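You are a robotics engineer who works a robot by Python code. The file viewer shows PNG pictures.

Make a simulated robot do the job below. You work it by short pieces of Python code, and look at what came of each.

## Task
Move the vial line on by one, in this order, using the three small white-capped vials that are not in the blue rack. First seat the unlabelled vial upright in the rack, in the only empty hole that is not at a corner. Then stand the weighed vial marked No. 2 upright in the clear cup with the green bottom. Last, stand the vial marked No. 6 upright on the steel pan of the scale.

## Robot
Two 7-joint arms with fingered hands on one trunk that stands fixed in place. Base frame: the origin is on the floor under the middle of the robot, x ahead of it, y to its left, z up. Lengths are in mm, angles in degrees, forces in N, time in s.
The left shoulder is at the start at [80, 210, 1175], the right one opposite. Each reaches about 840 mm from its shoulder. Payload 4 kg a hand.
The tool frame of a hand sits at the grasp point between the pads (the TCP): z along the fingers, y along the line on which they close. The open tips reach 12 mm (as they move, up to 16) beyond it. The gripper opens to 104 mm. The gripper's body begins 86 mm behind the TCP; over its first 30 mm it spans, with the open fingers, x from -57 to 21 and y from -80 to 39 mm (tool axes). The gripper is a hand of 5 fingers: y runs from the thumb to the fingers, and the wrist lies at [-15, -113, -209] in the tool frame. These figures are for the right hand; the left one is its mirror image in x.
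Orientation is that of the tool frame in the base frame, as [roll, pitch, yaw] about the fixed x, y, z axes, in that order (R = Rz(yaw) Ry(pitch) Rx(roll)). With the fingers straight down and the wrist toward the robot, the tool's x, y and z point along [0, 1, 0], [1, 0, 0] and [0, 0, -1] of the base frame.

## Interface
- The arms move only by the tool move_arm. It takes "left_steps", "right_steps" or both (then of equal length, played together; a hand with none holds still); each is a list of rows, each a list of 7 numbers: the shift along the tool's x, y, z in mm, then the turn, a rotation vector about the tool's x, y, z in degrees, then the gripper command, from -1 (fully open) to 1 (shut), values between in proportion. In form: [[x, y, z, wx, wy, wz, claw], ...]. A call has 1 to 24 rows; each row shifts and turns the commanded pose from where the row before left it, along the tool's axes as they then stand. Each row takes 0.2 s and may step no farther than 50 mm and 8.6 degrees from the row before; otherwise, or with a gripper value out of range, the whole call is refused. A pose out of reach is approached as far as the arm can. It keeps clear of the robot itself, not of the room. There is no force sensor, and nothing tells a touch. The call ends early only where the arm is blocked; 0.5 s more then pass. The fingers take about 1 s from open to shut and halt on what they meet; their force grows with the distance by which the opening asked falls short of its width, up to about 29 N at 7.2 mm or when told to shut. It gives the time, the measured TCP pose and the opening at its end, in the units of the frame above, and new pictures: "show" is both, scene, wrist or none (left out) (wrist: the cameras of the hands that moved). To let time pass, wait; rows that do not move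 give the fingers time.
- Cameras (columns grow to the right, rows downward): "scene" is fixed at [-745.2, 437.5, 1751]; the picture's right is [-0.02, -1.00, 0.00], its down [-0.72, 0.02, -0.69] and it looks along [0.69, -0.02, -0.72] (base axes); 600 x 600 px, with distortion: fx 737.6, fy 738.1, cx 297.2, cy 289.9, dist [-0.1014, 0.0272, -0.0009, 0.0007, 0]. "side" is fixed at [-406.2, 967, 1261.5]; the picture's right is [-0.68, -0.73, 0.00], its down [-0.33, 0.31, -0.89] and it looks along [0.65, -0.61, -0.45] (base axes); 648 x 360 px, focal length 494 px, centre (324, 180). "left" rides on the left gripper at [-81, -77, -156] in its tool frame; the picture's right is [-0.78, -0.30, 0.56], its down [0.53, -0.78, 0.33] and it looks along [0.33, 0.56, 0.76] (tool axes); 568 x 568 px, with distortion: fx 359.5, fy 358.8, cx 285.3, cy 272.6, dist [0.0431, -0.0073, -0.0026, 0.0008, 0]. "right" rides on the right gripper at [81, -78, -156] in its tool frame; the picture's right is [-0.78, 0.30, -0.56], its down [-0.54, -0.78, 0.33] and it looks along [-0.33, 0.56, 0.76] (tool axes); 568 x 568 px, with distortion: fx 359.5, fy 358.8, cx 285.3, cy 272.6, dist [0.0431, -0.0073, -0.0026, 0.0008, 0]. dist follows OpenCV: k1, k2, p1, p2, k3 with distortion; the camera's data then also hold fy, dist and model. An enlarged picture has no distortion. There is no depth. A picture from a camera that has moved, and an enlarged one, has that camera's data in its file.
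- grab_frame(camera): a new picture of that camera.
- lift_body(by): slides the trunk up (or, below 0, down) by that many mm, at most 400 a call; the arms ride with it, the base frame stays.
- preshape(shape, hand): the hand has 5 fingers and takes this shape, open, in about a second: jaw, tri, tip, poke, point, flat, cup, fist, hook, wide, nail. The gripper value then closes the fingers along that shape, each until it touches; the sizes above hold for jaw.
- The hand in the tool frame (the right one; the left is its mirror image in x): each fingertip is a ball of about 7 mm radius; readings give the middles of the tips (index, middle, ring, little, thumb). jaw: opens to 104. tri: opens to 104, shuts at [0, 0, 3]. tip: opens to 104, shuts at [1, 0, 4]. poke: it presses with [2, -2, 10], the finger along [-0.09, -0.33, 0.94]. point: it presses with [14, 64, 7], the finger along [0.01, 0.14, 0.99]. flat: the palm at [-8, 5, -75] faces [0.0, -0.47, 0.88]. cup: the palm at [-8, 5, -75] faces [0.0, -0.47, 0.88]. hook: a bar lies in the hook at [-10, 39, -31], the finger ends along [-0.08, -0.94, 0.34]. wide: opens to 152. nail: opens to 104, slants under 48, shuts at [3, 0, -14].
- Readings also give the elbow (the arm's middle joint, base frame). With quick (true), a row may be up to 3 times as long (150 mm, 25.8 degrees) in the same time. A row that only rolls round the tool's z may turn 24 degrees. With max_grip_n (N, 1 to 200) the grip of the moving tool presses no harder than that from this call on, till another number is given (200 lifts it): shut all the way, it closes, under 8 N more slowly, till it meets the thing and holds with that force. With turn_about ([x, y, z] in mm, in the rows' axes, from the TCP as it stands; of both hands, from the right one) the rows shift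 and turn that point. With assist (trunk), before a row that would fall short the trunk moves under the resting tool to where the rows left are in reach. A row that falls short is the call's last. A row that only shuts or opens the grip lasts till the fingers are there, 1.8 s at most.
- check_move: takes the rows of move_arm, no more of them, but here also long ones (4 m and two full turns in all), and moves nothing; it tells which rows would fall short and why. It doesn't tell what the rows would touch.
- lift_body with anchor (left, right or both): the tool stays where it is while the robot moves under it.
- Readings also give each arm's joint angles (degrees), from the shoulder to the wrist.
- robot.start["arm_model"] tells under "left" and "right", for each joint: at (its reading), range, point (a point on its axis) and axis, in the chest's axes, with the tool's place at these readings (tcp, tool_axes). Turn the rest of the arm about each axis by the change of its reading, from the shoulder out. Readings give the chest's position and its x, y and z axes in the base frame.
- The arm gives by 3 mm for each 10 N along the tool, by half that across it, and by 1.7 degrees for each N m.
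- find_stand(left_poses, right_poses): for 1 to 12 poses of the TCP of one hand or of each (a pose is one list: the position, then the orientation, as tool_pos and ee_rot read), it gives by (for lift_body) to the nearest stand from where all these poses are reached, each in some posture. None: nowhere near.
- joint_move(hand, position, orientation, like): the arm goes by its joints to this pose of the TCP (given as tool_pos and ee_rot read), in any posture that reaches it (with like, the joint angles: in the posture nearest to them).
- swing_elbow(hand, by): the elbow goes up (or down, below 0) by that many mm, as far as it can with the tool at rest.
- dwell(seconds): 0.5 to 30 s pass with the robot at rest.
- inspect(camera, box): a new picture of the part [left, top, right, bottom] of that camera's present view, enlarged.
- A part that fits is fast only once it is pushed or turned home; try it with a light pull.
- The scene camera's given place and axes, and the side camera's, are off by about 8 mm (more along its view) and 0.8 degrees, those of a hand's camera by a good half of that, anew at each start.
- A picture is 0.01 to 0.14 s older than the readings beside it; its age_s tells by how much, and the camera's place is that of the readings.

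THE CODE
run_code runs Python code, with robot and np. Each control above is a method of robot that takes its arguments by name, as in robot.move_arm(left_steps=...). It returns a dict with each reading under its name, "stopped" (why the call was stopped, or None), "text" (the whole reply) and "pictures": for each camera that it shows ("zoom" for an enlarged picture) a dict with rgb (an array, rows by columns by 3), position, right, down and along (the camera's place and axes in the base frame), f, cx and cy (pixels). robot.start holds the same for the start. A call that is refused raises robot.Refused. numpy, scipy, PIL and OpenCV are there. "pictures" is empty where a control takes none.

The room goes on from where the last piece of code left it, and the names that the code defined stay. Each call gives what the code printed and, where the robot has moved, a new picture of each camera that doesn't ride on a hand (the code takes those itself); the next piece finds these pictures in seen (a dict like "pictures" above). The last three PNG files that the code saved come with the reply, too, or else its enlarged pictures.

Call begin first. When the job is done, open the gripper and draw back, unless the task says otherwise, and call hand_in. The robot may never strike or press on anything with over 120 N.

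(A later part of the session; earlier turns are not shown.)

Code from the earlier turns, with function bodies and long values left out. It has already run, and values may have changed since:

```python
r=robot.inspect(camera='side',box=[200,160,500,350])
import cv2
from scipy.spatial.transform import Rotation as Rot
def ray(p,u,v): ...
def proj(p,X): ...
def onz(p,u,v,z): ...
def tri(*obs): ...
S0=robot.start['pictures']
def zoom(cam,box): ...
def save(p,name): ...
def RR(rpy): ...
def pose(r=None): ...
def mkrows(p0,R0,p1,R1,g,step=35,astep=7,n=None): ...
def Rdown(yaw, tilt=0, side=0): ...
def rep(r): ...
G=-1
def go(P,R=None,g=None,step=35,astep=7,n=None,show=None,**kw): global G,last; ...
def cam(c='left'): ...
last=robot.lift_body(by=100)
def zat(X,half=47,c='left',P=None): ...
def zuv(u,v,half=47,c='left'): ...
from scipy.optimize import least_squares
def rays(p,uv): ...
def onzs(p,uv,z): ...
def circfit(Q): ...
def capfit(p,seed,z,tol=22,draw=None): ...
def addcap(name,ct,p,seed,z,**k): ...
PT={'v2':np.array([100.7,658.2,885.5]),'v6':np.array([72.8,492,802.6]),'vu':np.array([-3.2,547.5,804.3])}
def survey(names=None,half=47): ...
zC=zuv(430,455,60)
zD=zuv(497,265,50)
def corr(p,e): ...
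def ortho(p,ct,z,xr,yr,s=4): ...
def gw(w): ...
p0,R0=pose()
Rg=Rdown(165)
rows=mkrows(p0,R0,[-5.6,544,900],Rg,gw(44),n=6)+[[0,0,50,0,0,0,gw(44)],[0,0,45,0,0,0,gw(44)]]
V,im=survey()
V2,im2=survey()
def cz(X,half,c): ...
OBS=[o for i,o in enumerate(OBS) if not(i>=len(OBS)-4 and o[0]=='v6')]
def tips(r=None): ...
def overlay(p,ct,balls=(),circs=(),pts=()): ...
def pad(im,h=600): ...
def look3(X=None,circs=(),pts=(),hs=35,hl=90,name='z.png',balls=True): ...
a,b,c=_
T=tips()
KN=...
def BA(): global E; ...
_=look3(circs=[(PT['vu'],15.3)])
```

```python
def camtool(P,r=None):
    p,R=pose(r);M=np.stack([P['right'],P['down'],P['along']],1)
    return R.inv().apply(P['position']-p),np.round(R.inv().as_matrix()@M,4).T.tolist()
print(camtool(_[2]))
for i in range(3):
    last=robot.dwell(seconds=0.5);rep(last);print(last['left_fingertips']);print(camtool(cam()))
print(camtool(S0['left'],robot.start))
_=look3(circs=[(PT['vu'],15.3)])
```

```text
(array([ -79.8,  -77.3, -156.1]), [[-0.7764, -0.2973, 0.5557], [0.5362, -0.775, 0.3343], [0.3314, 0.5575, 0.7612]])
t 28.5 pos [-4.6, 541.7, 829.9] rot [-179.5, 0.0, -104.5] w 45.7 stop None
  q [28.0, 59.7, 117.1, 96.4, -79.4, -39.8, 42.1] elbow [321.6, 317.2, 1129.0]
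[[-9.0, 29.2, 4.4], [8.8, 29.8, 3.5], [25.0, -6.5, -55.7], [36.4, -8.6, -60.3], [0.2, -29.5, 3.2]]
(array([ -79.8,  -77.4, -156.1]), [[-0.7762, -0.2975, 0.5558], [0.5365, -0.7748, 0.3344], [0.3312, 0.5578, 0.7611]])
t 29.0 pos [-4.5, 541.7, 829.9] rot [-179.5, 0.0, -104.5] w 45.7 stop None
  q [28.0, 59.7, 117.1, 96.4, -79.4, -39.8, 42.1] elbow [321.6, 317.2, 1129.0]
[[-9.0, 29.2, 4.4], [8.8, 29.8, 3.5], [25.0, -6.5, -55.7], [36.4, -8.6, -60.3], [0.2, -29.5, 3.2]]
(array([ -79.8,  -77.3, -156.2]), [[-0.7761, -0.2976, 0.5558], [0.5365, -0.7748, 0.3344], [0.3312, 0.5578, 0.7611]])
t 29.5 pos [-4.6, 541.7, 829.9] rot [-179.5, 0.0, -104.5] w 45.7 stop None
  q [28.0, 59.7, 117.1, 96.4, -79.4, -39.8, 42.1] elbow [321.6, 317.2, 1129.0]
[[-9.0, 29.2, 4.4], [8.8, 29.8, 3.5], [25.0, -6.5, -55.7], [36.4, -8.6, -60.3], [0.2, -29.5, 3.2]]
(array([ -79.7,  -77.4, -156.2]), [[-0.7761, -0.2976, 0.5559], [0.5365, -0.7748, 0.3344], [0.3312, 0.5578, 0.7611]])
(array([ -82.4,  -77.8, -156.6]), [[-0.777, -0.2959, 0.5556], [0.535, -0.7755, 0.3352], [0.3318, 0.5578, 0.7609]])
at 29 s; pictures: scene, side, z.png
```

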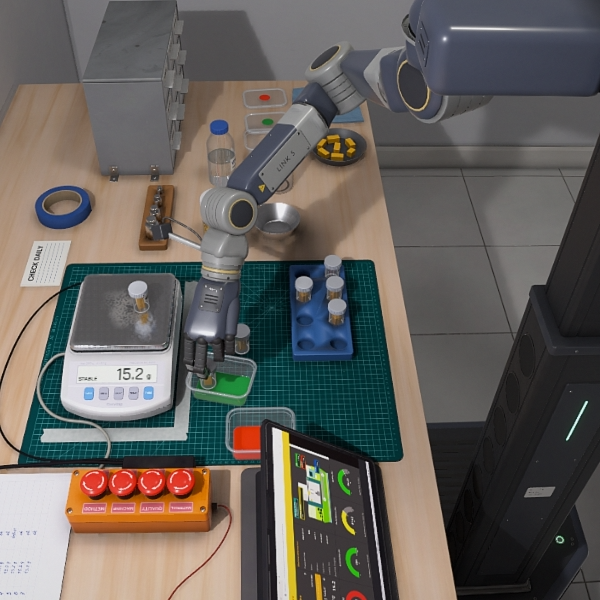

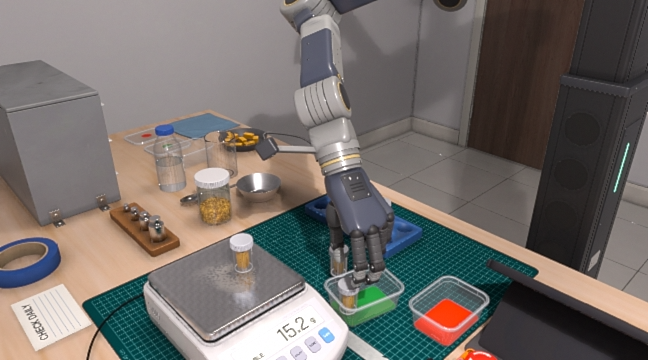

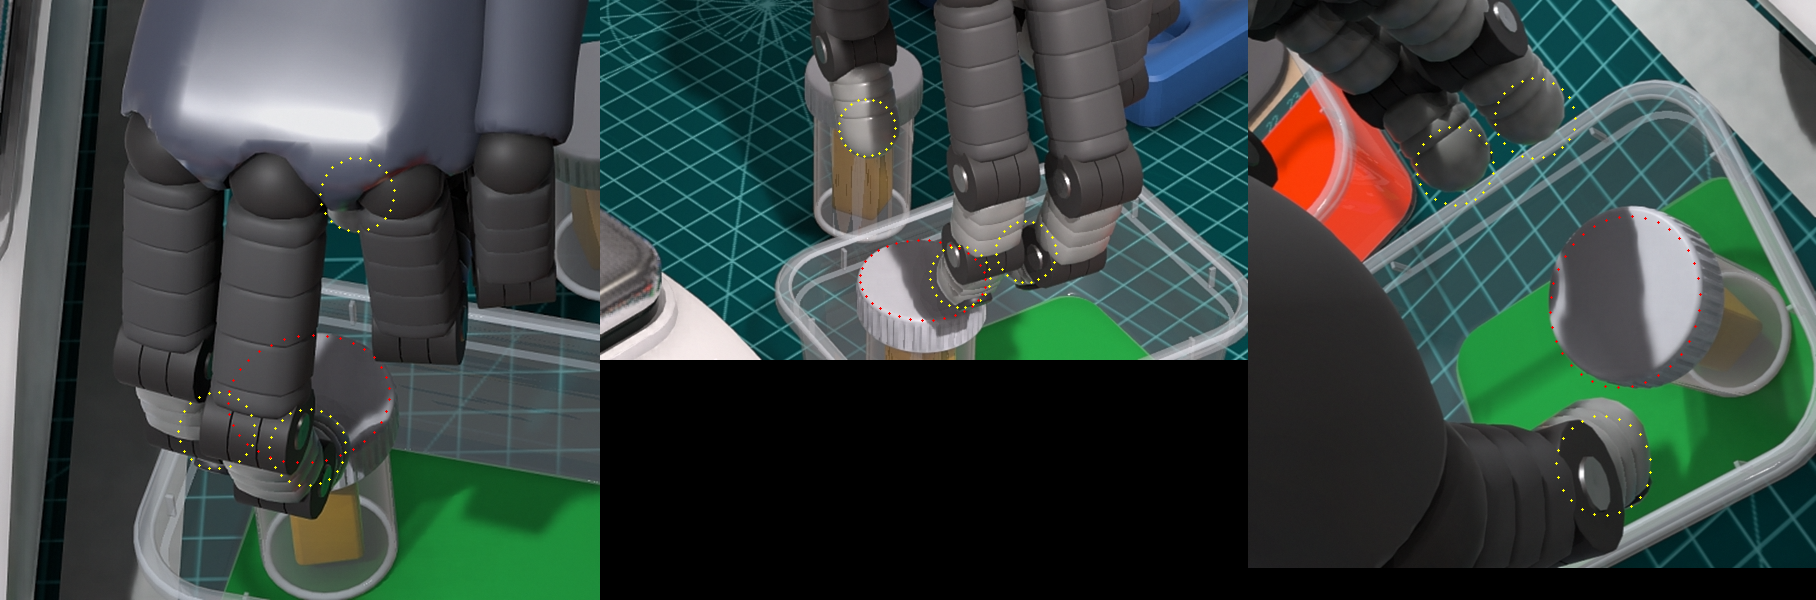

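```python
a2,b2,c2=_
CT=np.array([-81,-77.4,-156.2]);CM=np.array([[-0.7765,-0.2968,0.5557],[0.5357,-0.7752,0.3348],[0.3315,0.5578,0.7610]])
def intool(p):
    q=dict(p);q['position']=CT.copy();q['right'],q['down'],q['along']=CM;return q
F=np.array(last['left_fingertips'])
KN=[('left',intool(c),(1514-1248,121),F[0]),('left',intool(c),(1440-1248,169),F[1]),('left',intool(c),(1590-1248,461),F[4]),
    ('side',b,(862-600,114),T[4]),('side',b2,(865-600,126),tips()[4])]
BA()
print(proj(corr(intool(c),E['left']),F[[0,1,4]])+[1248,0])
def toolpose_from_cam(P):
    M=np.stack([P['right'],P['down'],P['along']],1)
    R=Rot.from_matrix(M@np.linalg.inv(CM.T))
    return np.array(P['position'])-R.apply(CT),R
pc,Rc=toolpose_from_cam(c2);print(pc,Rc.as_euler('xyz',degrees=True),pose()[0])
```

```text
left [-0.33, 2.64, 6.35, -0.35, 0.21, 0.05] [0.8, 0.78, 0.93, 0.15, 0.18, 0.15]
scene [3.53, -0.98, 0.68, -0.07, 1.06, 0.08] [5.92, 6.14, 4.96, 0.28, 0.27, 0.28]
side [-1.2, -4.27, 3.96, -0.15, 0.05, 0.1] [3.34, 3.65, 4.13, 0.28, 0.24, 0.37]
r1 [176.8 376.9 801.6] [0.7 0.7 1.4]
v2 [ 96.8 654.7 879.5] [0.6 0.7 0.9]
v6 [ 69.2 489.1 798.7] [0.4 0.4 0.9]
vu [ -5.3 543.1 801.4] [0.4 0.4 0.8]
[1.7, 1.9, 1.7, 0.5, 1.0, 0.6, 0.2, 0.2, 0.4, 0.8, 0.1, 0.2, 1.2, 1.3, 0.5, 0.5, 0.1, 0.9, 0.6, 0.8, 1.1, 1.4, 1.4, 0.1, 0.1, 0.3, 0.1, 0.2, 0.7, 0.8, 1.0, 0.6, 1.1, 0.1, 0.2]
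[[1518.6  123.8]
 [1437.9  171.4]
 [1585.6  467.4]]
[ -4.9 540.4 829.9] [-179.5   -0.  -104.5] [ -4.6 541.7 829.9]
at 29 s; pictures: none, as the robot has not moved
```

```python
EP=(pc+pose()[0])/2;ER=pose()[1]
def upd(Pp,Rp,k=0.45):
    global EP,ER
    pm,Rm=pose();pc,Rc=toolpose_from_cam(cam())
    pm=(pm+pc)/2
    if np.linalg.norm(pm-Pp)>4: k=1;print('  off by',pm-Pp)
    EP=Pp+k*(pm-Pp);ER=Rp*Rot.from_rotvec(k*(Rp.inv()*Rm).as_rotvec())
def mv(P,R=None,g=None,step=30,astep=7,n=None,**kw):
    global last,G
    if g is not None: G=g
    if R is None: R=ER
    P=np.array(P,float)
    rows=mkrows(EP,ER,P,R,G,step,astep,n)
    for i in range(0,len(rows),24):
        last=robot.move_arm(left_steps=rows[i:i+24],**kw)
        if last['stopped']: break
    upd(P,R);rep(last);print('  est',EP,ER.as_euler('xyz',degrees=True))
def grip(g,**kw):
    global last,G
    G=g;last=robot.move_arm(left_steps=[[0,0,0,0,0,0,float(g)]],**kw);rep(last);print(last['left_fingertips'])
def over(X,R,z,off=(0,-0.7)):
    d=R.apply([off[0],off[1],0]);return np.array([X[0]-d[0],X[1]-d[1],z])
grip(gw(39))
mv(over(PT['vu'],Rg,814),Rg,step=10)
_=look3(circs=[(PT['vu'],15.3)])
```

```text
t 30.4 pos [-4.6, 541.7, 829.9] rot [-179.5, 0.0, -104.5] w 37.8 stop None
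  q [28.0, 59.7, 117.1, 96.4, -79.4, -39.8, 42.1] elbow [321.6, 317.2, 1129.0]
[[-9.0, 26.3, 4.0], [8.6, 27.0, 4.2], [25.3, -7.0, -55.7], [37.4, -8.3, -61.6], [0.1, -26.3, 2.4]]
t 31.2 pos [-6.6, 543.9, 813.9] rot [179.9, -0.1, -105.2] w 37.8 stop None
  q [28.1, 57.4, 117.6, 93.3, -80.0, -38.6, 44.8] elbow [316.4, 316.2, 1118.6]
  est [ -6.2 543.6 813.8] [ 180.    -0.  -105.1]
at 31 s; pictures: scene, side, z.png
```

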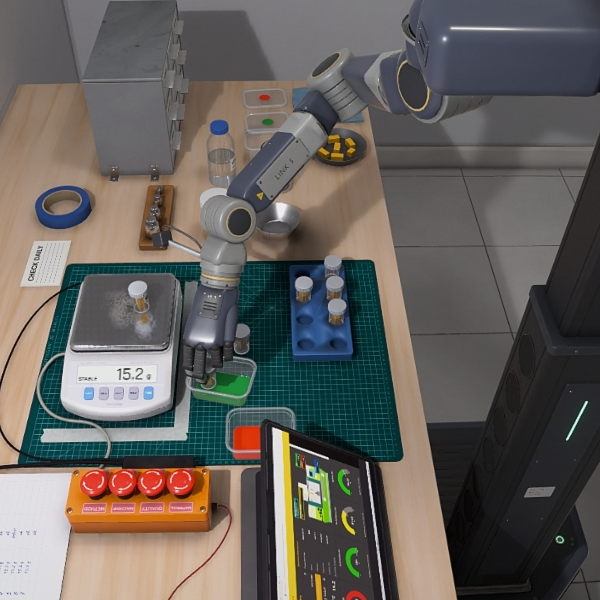

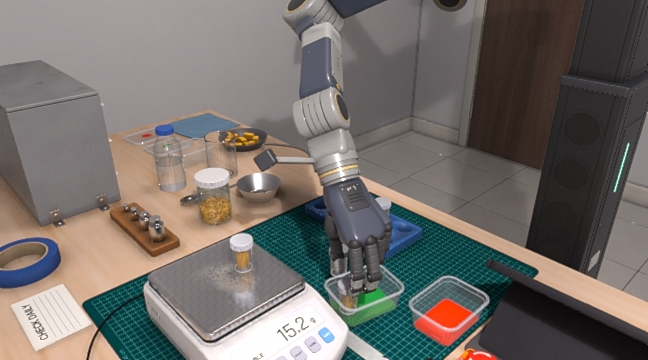

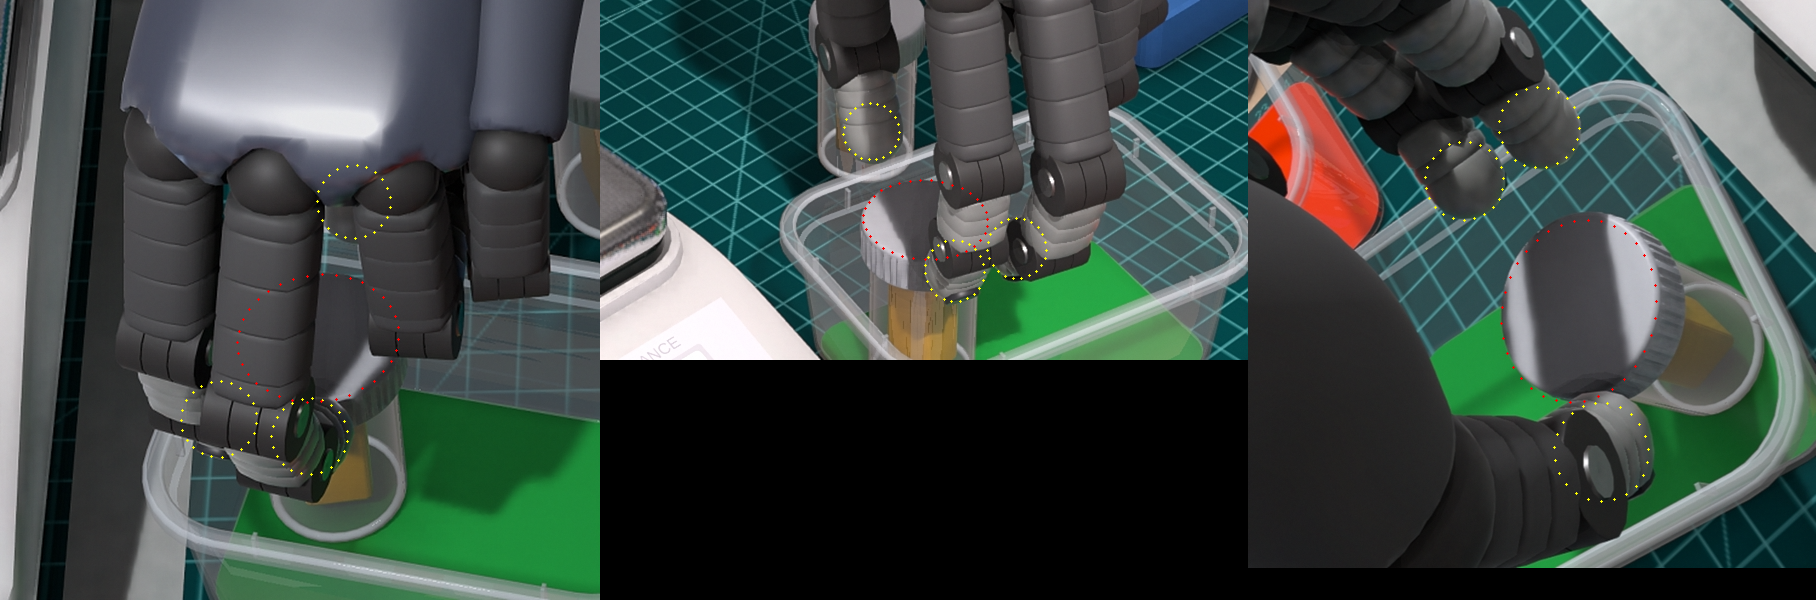

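```python
mv(over(PT['vu'],Rg,801,off=(0,0)),Rg,step=4)
_=look3(circs=[(PT['vu'],15.3)])
```

```text
t 32.3 pos [-5.4, 544.2, 801.7] rot [179.9, -0.1, -105.1] w 37.8 stop None
  q [28.1, 55.9, 118.2, 91.4, -80.2, -37.8, 46.8] elbow [310.1, 315.5, 1115.4]
  est [ -5.  543.6 801.2] [ 180.   -0. -105.]
at 32 s; pictures: scene, side, z.png
```

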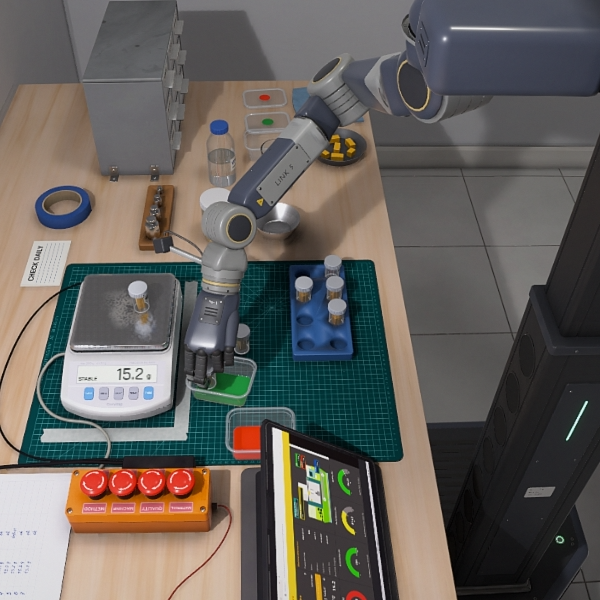

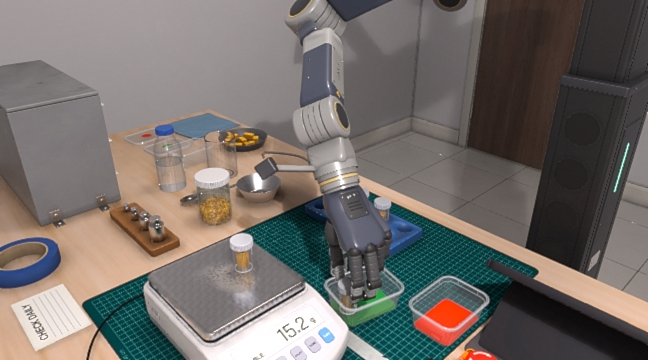

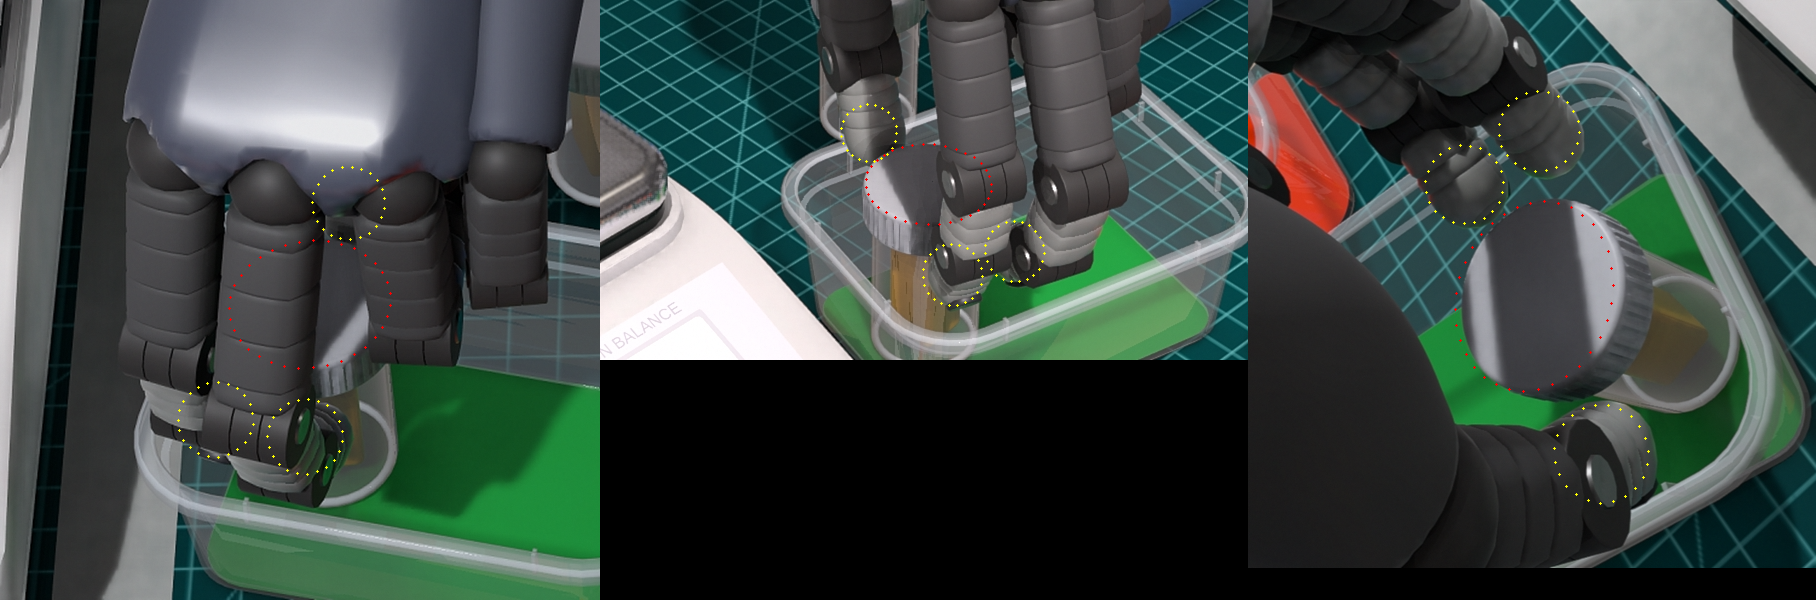

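```python
mv(over(PT['vu'],Rg,799.6,off=(0,-0.5)),Rg,step=4)
grip(1,max_grip_n=7)
last=robot.dwell(seconds=0.5);rep(last);print(last['left_fingertips'])
g1=look3(circs=[(PT['vu'],15.3)])
```

```text
t 32.9 pos [-5.2, 544.8, 800.5] rot [179.9, -0.1, -105.1] w 37.8 stop None
  q [28.1, 55.6, 118.3, 91.1, -80.1, -37.7, 47.0] elbow [309.5, 313.7, 1112.2]
  est [ -5.4 543.6 799.8] [ 180.   -0. -105.]
t 33.6 pos [-5.2, 544.8, 800.7] rot [179.9, 0.0, -105.1] w 22.5 stop None
  q [28.1, 55.7, 118.3, 91.1, -80.2, -37.7, 47.0] elbow [309.5, 313.7, 1112.2]
[[-8.8, 18.6, 4.9], [8.7, 19.4, 5.2], [24.7, -6.9, -55.0], [37.4, -8.3, -61.6], [0.0, -23.3, 4.3]]
t 34.2 pos [-5.0, 544.8, 800.4] rot [179.9, -0.1, -105.1] w 25.9 stop None
  q [28.1, 55.7, 118.3, 91.1, -80.2, -37.7, 47.0] elbow [309.5, 313.7, 1112.2]
[[-9.4, 20.2, 3.7], [9.1, 19.1, 4.5], [24.8, -6.4, -58.7], [35.9, -7.2, -66.5], [-0.2, -21.2, 2.1]]
at 34 s; pictures: scene, side, z.png
```

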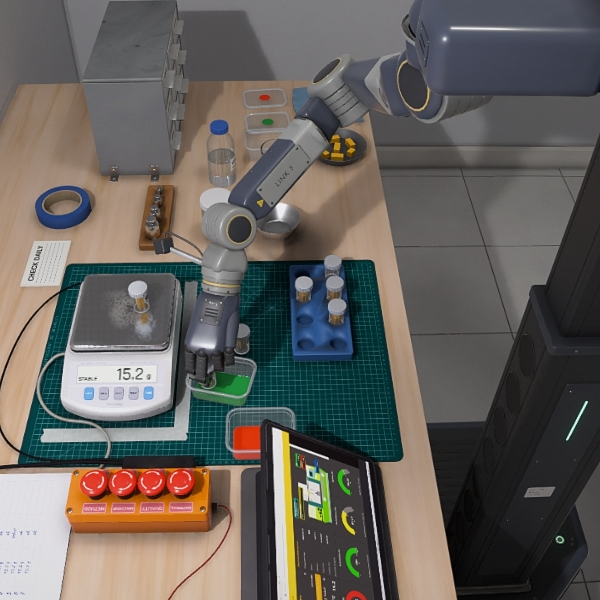

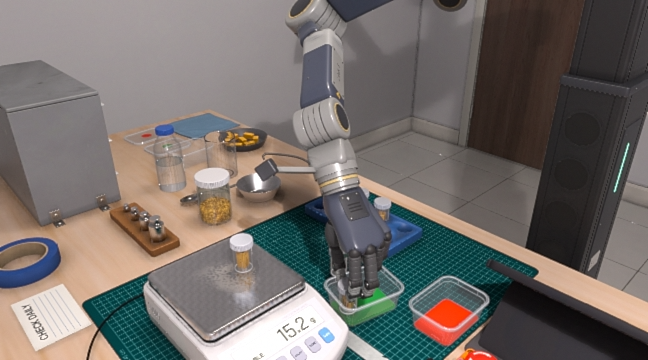

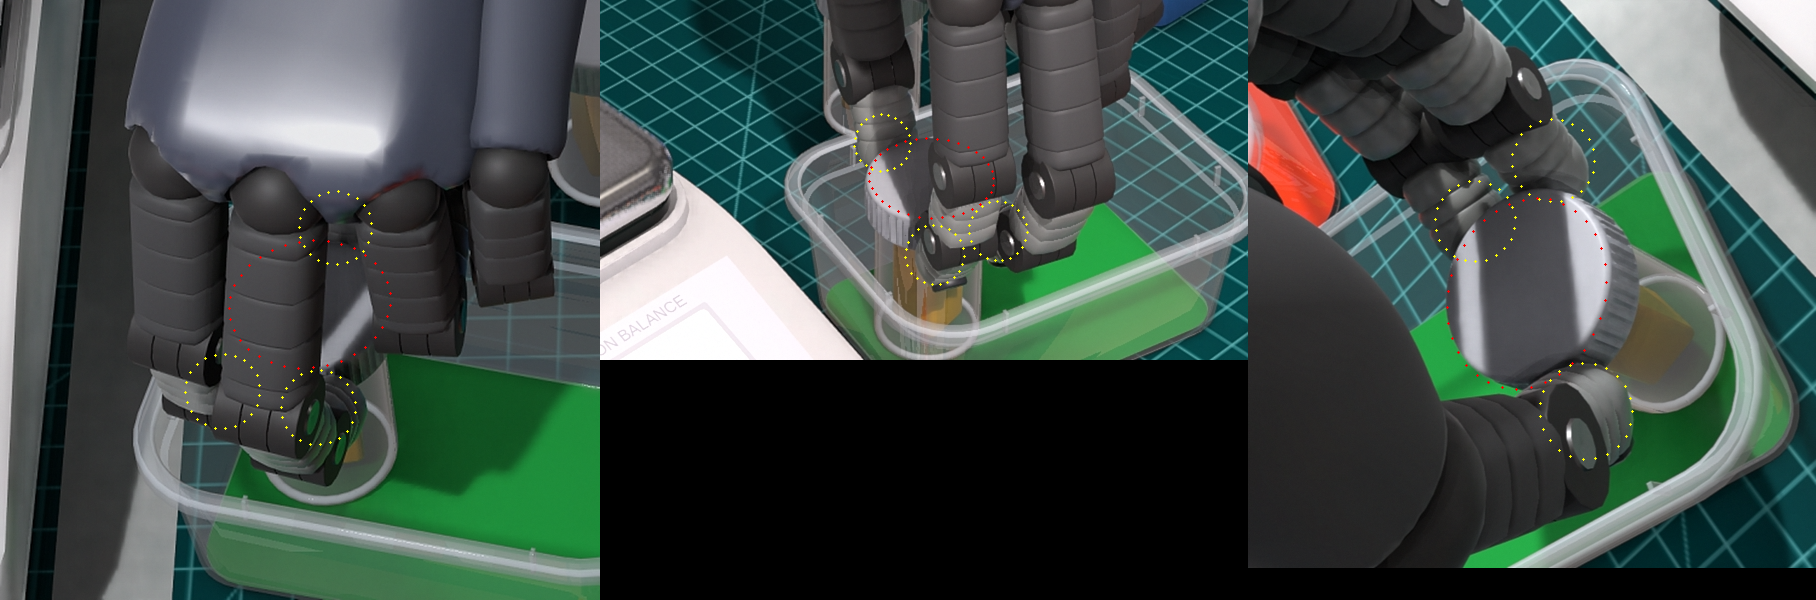

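```python
Zgrip=EP[2]
mv(EP+[0,0,12],Rg,step=4)
h1=look3(name='z1.png',balls=False)
mv([EP[0],EP[1],880],Rg,step=12);print(last['left_fingertips'])
h2=look3(X=EP-[0,0,20],balls=False)
```

```text
t 35.3 pos [-6.9, 543.8, 810.6] rot [179.9, 0.0, -105.1] w 24.9 stop None
  q [27.8, 56.8, 117.6, 93.1, -79.6, -38.7, 45.2] elbow [316.8, 314.0, 1118.9]
  est [ -5.6 543.5 811.5] [ 180.    0. -105.]
t 36.9 pos [-6.8, 541.8, 880.3] rot [179.9, 0.0, -105.2] w 24.8 stop None
  q [27.5, 64.6, 112.6, 103.1, -80.8, -43.9, 36.6] elbow [330.1, 319.6, 1153.0]
  est [ -6.  542.8 880. ] [ 180.     0.  -105.1]
[[-9.6, 19.2, 4.1], [9.4, 18.1, 4.7], [25.5, -4.0, -66.5], [36.9, -6.0, -69.9], [-0.2, -21.2, 2.1]]
at 37 s; pictures: scene, side, z1.png, z.png
```

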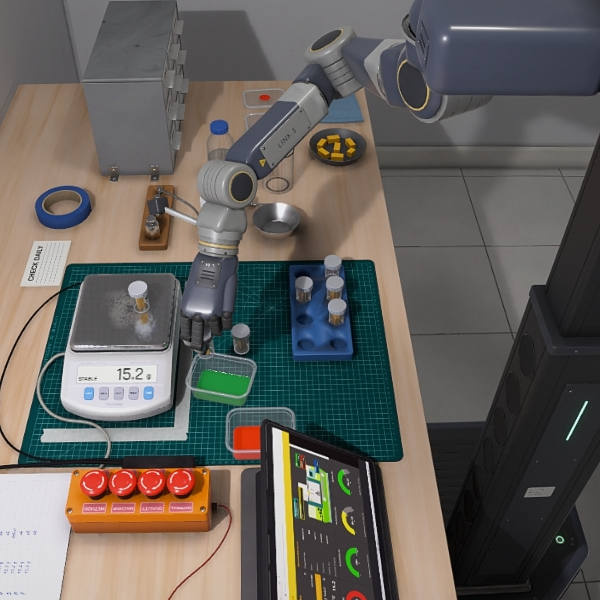

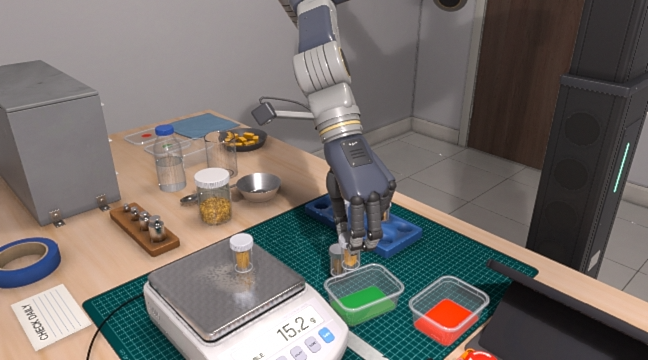

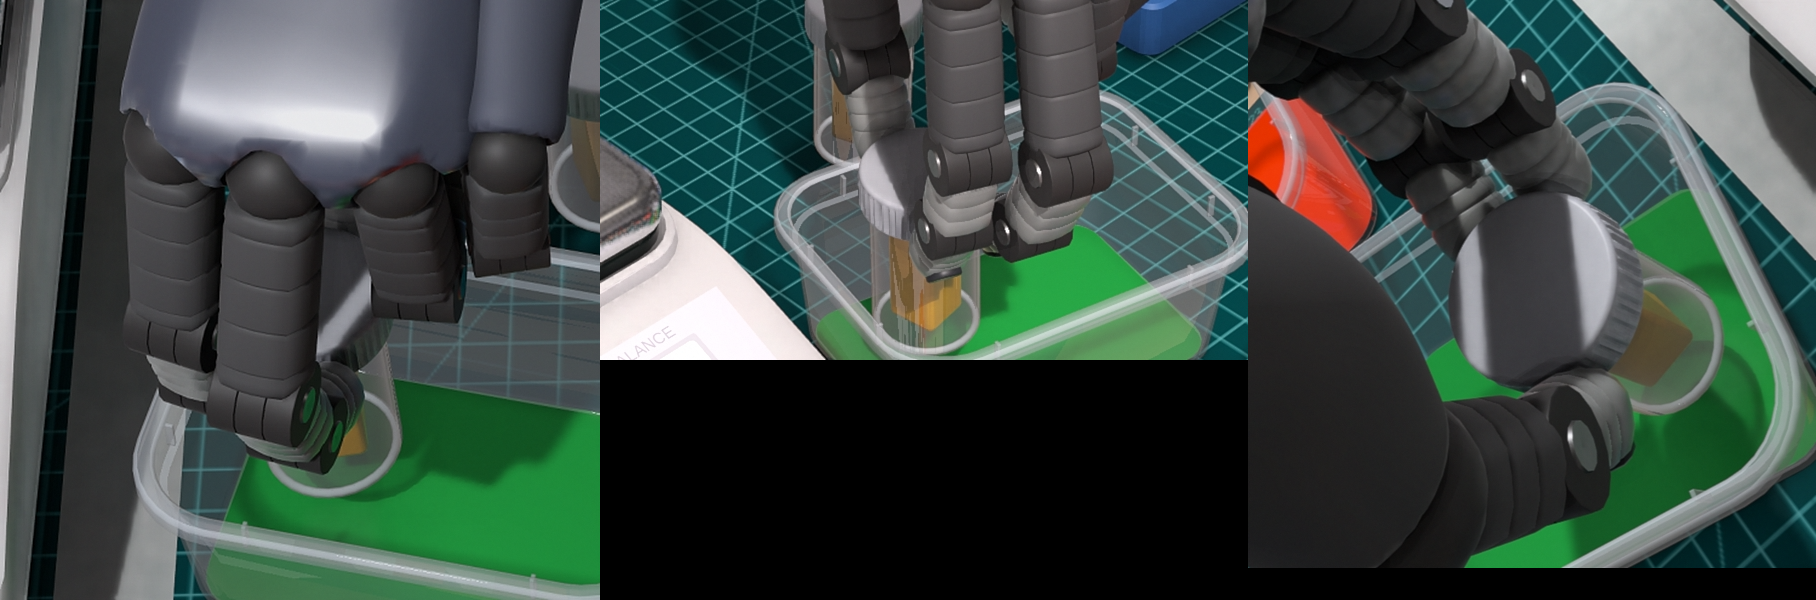

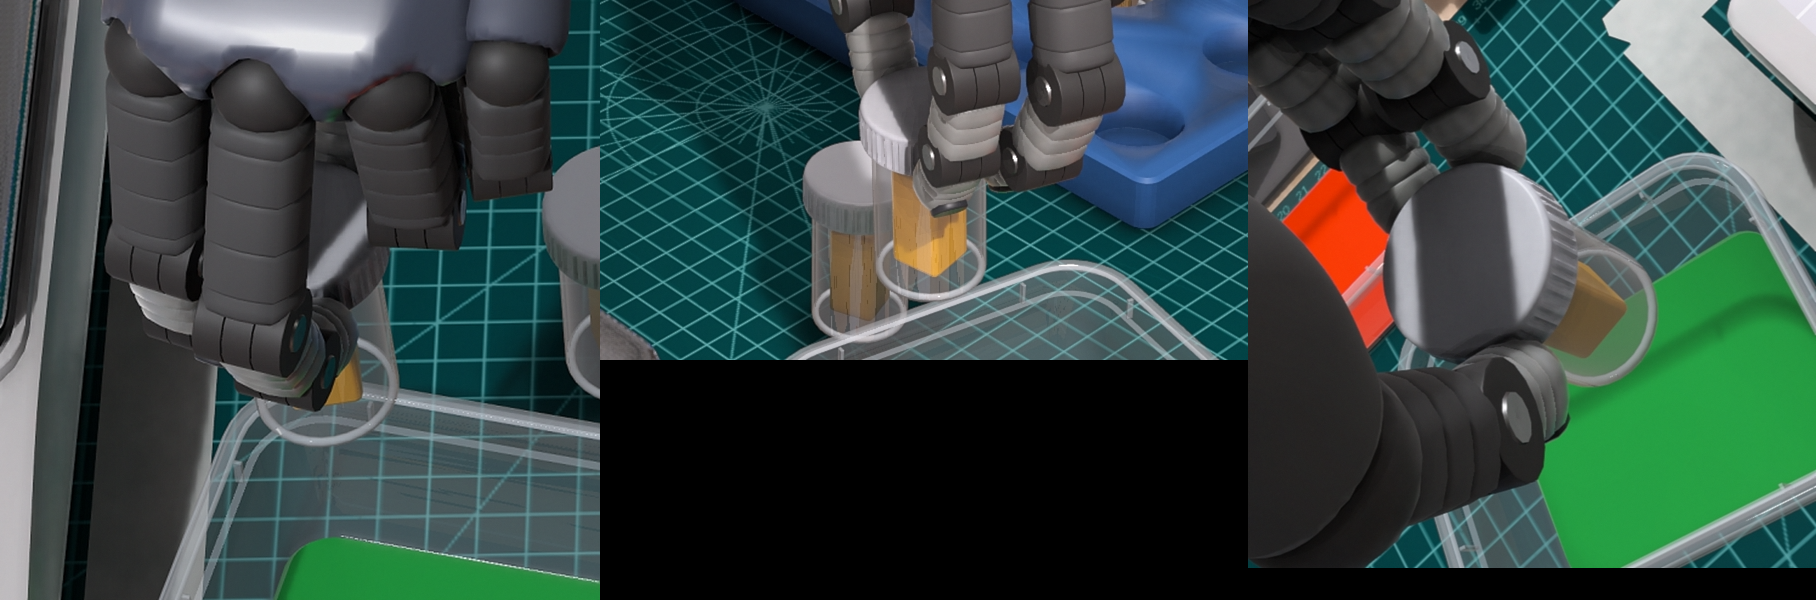

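```python
zr=zuv(305,318,28,'scene');zrs=r['pictures']['zoom']
ims=[np.hstack([ortho(p,ct,z,(95,155),(348,408),s=7) for p,ct in [(zr,'scene'),(zrs,'side'),(zC,'left'),(zD,'left')]]) for z in (768,754)]
save(np.vstack(ims),'o.png');save(zr,'z.png')
```

```text
at 37 s; pictures: o.png, z.png
```

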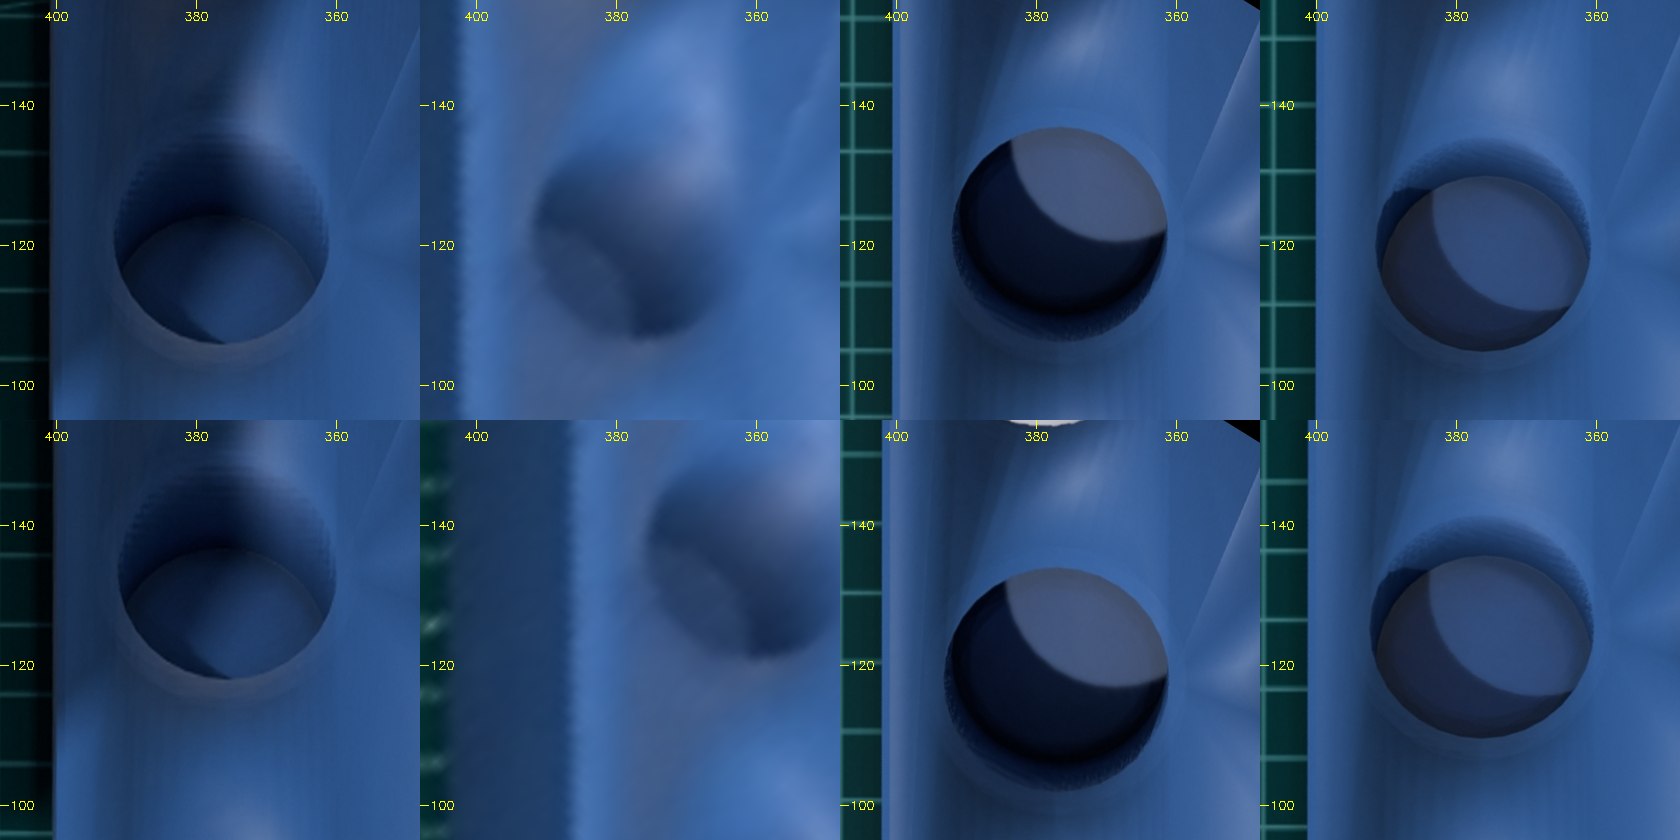

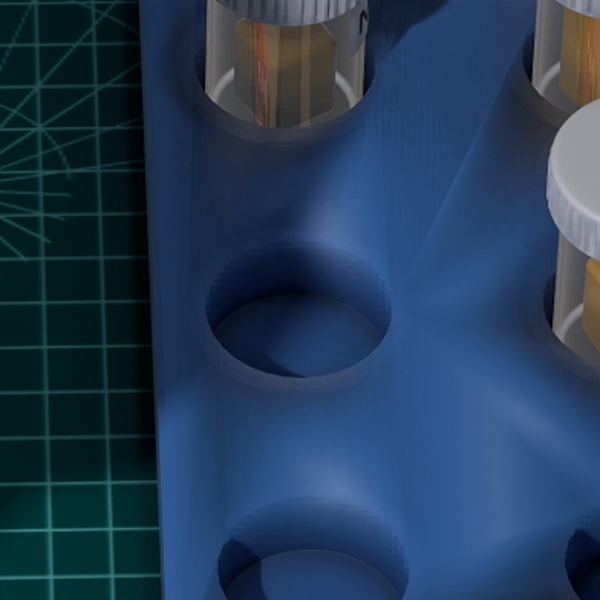

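```python
H=np.array([121,376.6,768.]);Rr=Rdown(137)
rows=mkrows(EP,ER,[121,376.6,880],Rr,1,n=8)+[[0,0,40,0,0,0,1],[0,0,40,0,0,0,1]]
t=robot.check_move(left_steps=rows)['text'];print(t)
if 'every row' in t:
    mv([121,376.6,880],Rr,step=20,astep=4);print(last['left_fingertips'])
    mv([121,376.6,845],Rr,step=10)
    h3=look3(X=[121,376.6,800],circs=[(H,15.3)],balls=False)
```

```text
every row is in reach
left fingertips at the last pose, as now bent (base frame): [[114.0, 397.0, 796.0], [102.0, 383.0, 796.0], [107.0, 356.0, 866.0], [100.0, 346.0, 870.0], [137.0, 363.0, 797.0]]
t 40.5 pos [120.7, 376.5, 879.9] rot [-179.9, -0.1, -132.9] w 24.8 stop None
  q [-25.4, 79.1, 144.9, 127.6, -63.1, -24.1, 31.9] elbow [344.6, 72.7, 1234.0]
  est [121.  376.4 879.9] [-180.   -0. -133.]
[[-9.6, 19.2, 4.1], [9.4, 18.1, 4.7], [25.5, -4.0, -66.5], [36.9, -6.0, -69.9], [-0.6, -21.9, 2.7]]
t 41.9 pos [120.9, 376.7, 844.0] rot [-179.9, 0.0, -132.9] w 25.8 stop None
  q [-30.6, 70.6, 146.6, 121.5, -63.3, -27.5, 40.6] elbow [324.1, 54.3, 1187.4]
  est [120.9 376.5 844.7] [-180.    0. -133.]
at 42 s; pictures: scene, side, z.png
```

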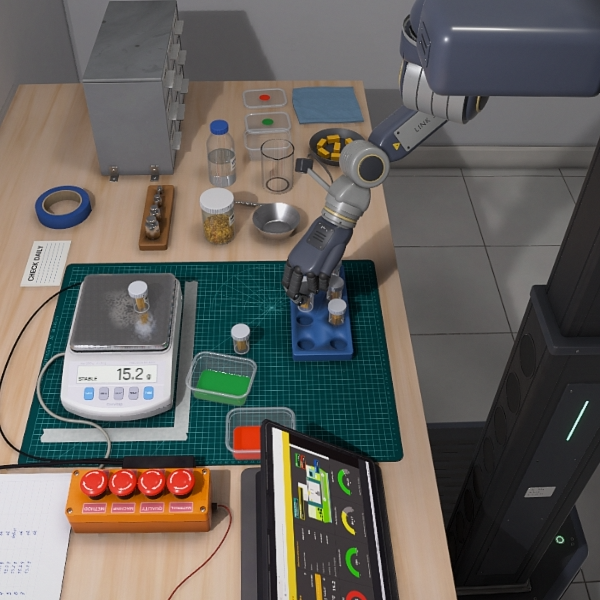

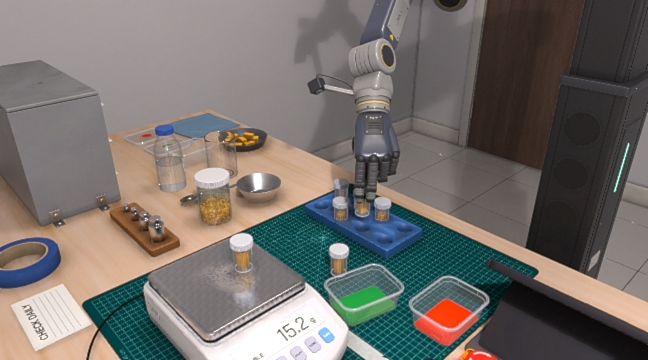

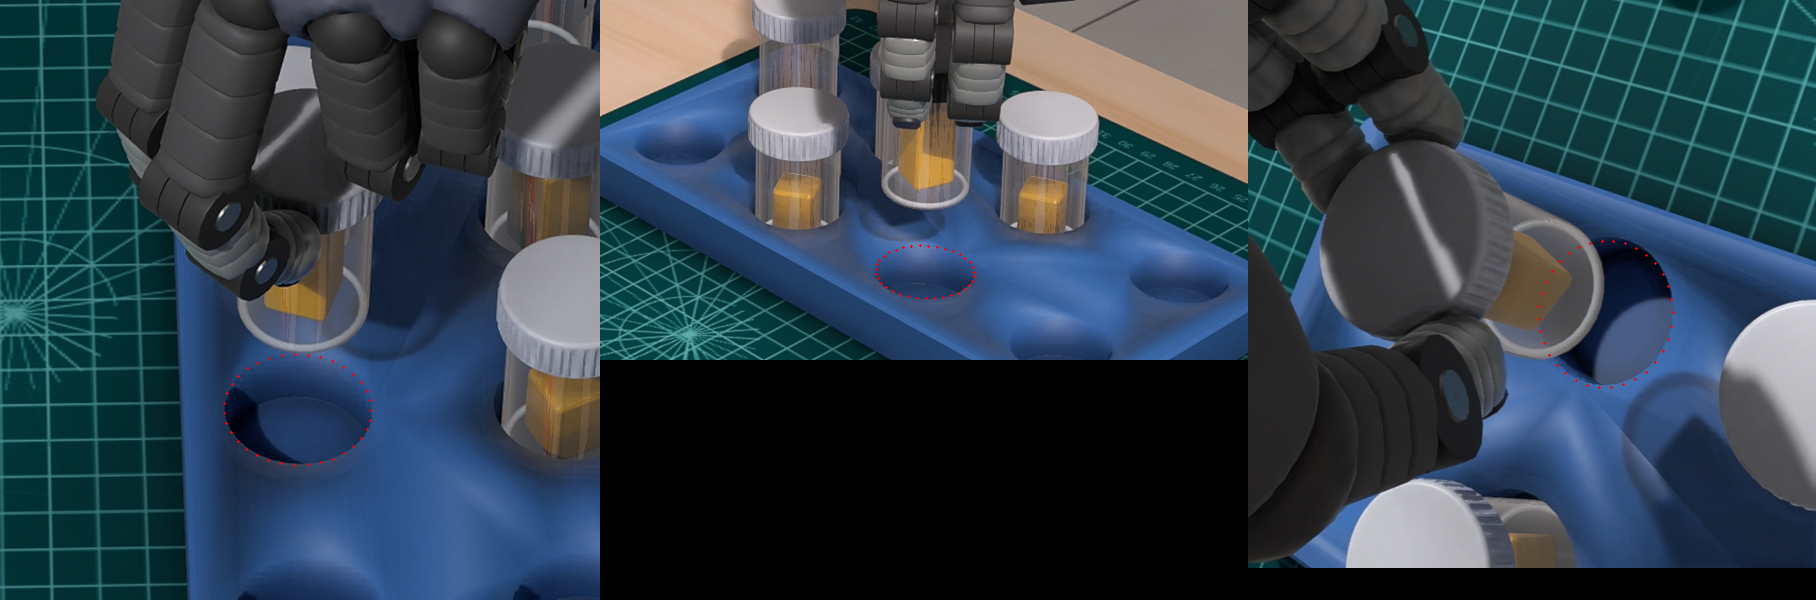

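```python
def tri3(h,uvs):
    ob=[(corr(p,E[ct]),uv[0]-dx,uv[1]) for p,ct,uv,dx in zip(h,['scene','side','left'],uvs,[0,600,1248]) if uv is not None]
    return tri(*ob)
Bt,e=tri3(h3,[(303,303),(925,185),(1536,288)]);print(Bt,e,tri3(h3,[(303,303),(925,185),None]))
print('tool',ER.inv().apply(Bt-EP))
q=corr(intool(h3[2]),E['left'])
print('cap in tool',onz(q,1402-1248,238,-1.5),'foot',onz(q,1536-1248,288,46))
q=corr(intool(g1[2]),E['left'])
print('at grip: cap in tool',onz(q,1527-1248,287,-1.5),'foot',onz(q,1660-1248,343,46))
```

```text
[121.7 376.6 799.4] [0.5, 0.6, 0.4] (array([122.9, 376. , 798.3]), [0.1, 0.1])
tool [-0.6 -0.4 45.3]
cap in tool [-1.2  0.3 -1.5] foot [-0.6  0.6 46. ]
at grip: cap in tool [-0.6  0.9 -1.5] foot [ 0.6  0.2 46. ]
at 42 s; pictures: none, as the robot has not moved
```

```python
mv([119.9,376.8,819],Rr,step=7)
h4=look3(X=[121,376.6,785],circs=[(H,15.3)],balls=False,hs=28,hl=70)
```

```text
t 43.3 pos [118.6, 378.2, 819.8] rot [-179.9, -0.1, -132.9] w 25.8 stop None
  q [-38.9, 61.9, 146.8, 116.5, -64.1, -34.1, 51.1] elbow [287.1, 28.6, 1148.0]
  est [119.5 377.2 819.1] [-180.   -0. -133.]
at 43 s; pictures: scene, side, z.png
```

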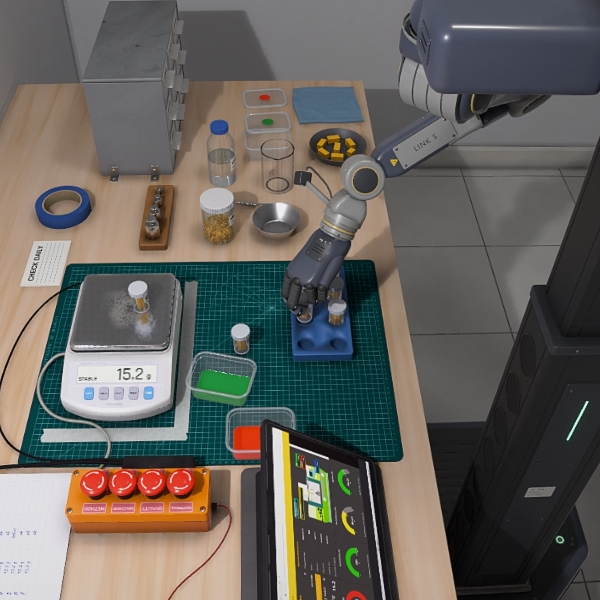

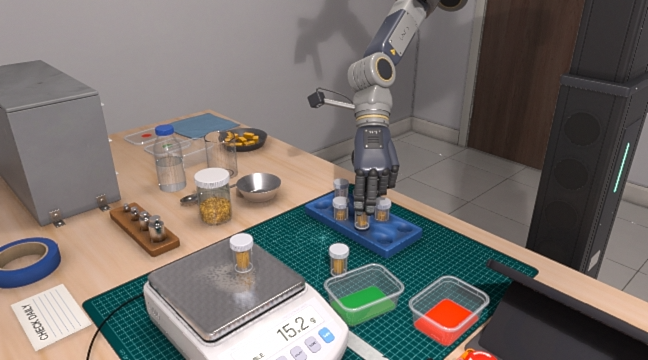

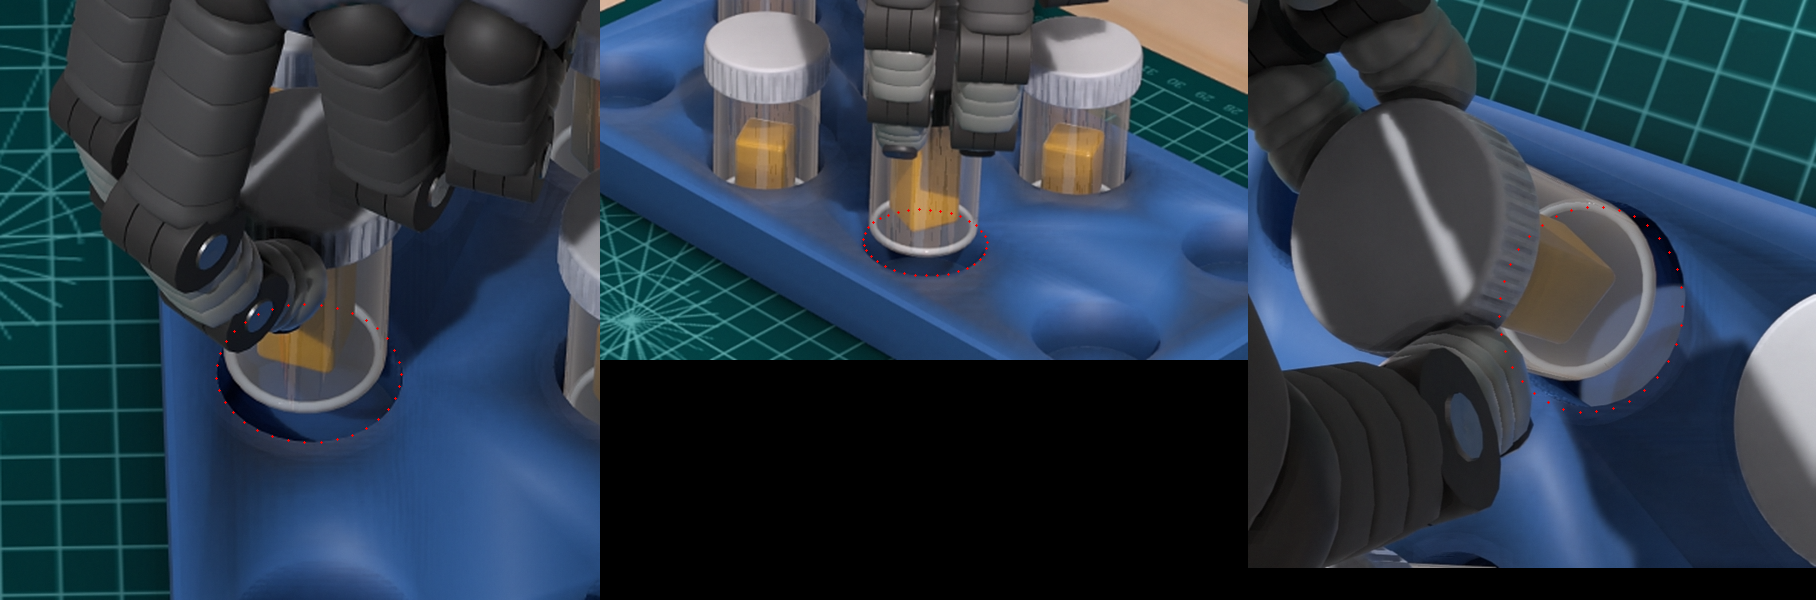

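```python
Bt,e=tri3(h4,[(304,352),(923,227),(1569,289)]);print(Bt,e,tri3(h4,[(304,352),(923,227),None]))
Bt2=tri3(h4,[(304,352),(923,227),None])[0]
d=H[:2]-(Bt[:2]+Bt2[:2])/2;print(d)
mv([EP[0]+d[0],EP[1]+d[1],816],Rr,step=3)
mv([EP[0],EP[1],807],Rr,step=3)
h5=look3(X=[121,376.6,785],circs=[(H,15.3)],balls=False,hs=28,hl=70)
```

```text
[120.4 377.9 773.6] [0.5, 0.4, 0.3] (array([121.2, 377.4, 772.7]), [0.1, 0.1])
[ 0.2 -1.1]
t 43.9 pos [120.2, 378.1, 818.1] rot [-179.9, -0.1, -132.9] w 25.8 stop None
  q [-41.2, 60.5, 146.7, 116.1, -64.3, -35.8, 53.2] elbow [276.0, 23.8, 1141.8]
  est [119.8 376.9 816.4] [-180.   -0. -133.]
t 45.2 pos [119.6, 377.7, 807.1] rot [-179.9, -0.1, -132.9] w 25.8 stop None
  q [-48.1, 55.7, 146.6, 114.3, -63.8, -41.3, 59.3] elbow [240.6, 11.7, 1121.6]
  est [119.5 377.  807. ] [-180.   -0. -133.]
at 45 s; pictures: scene, side, z.png
```

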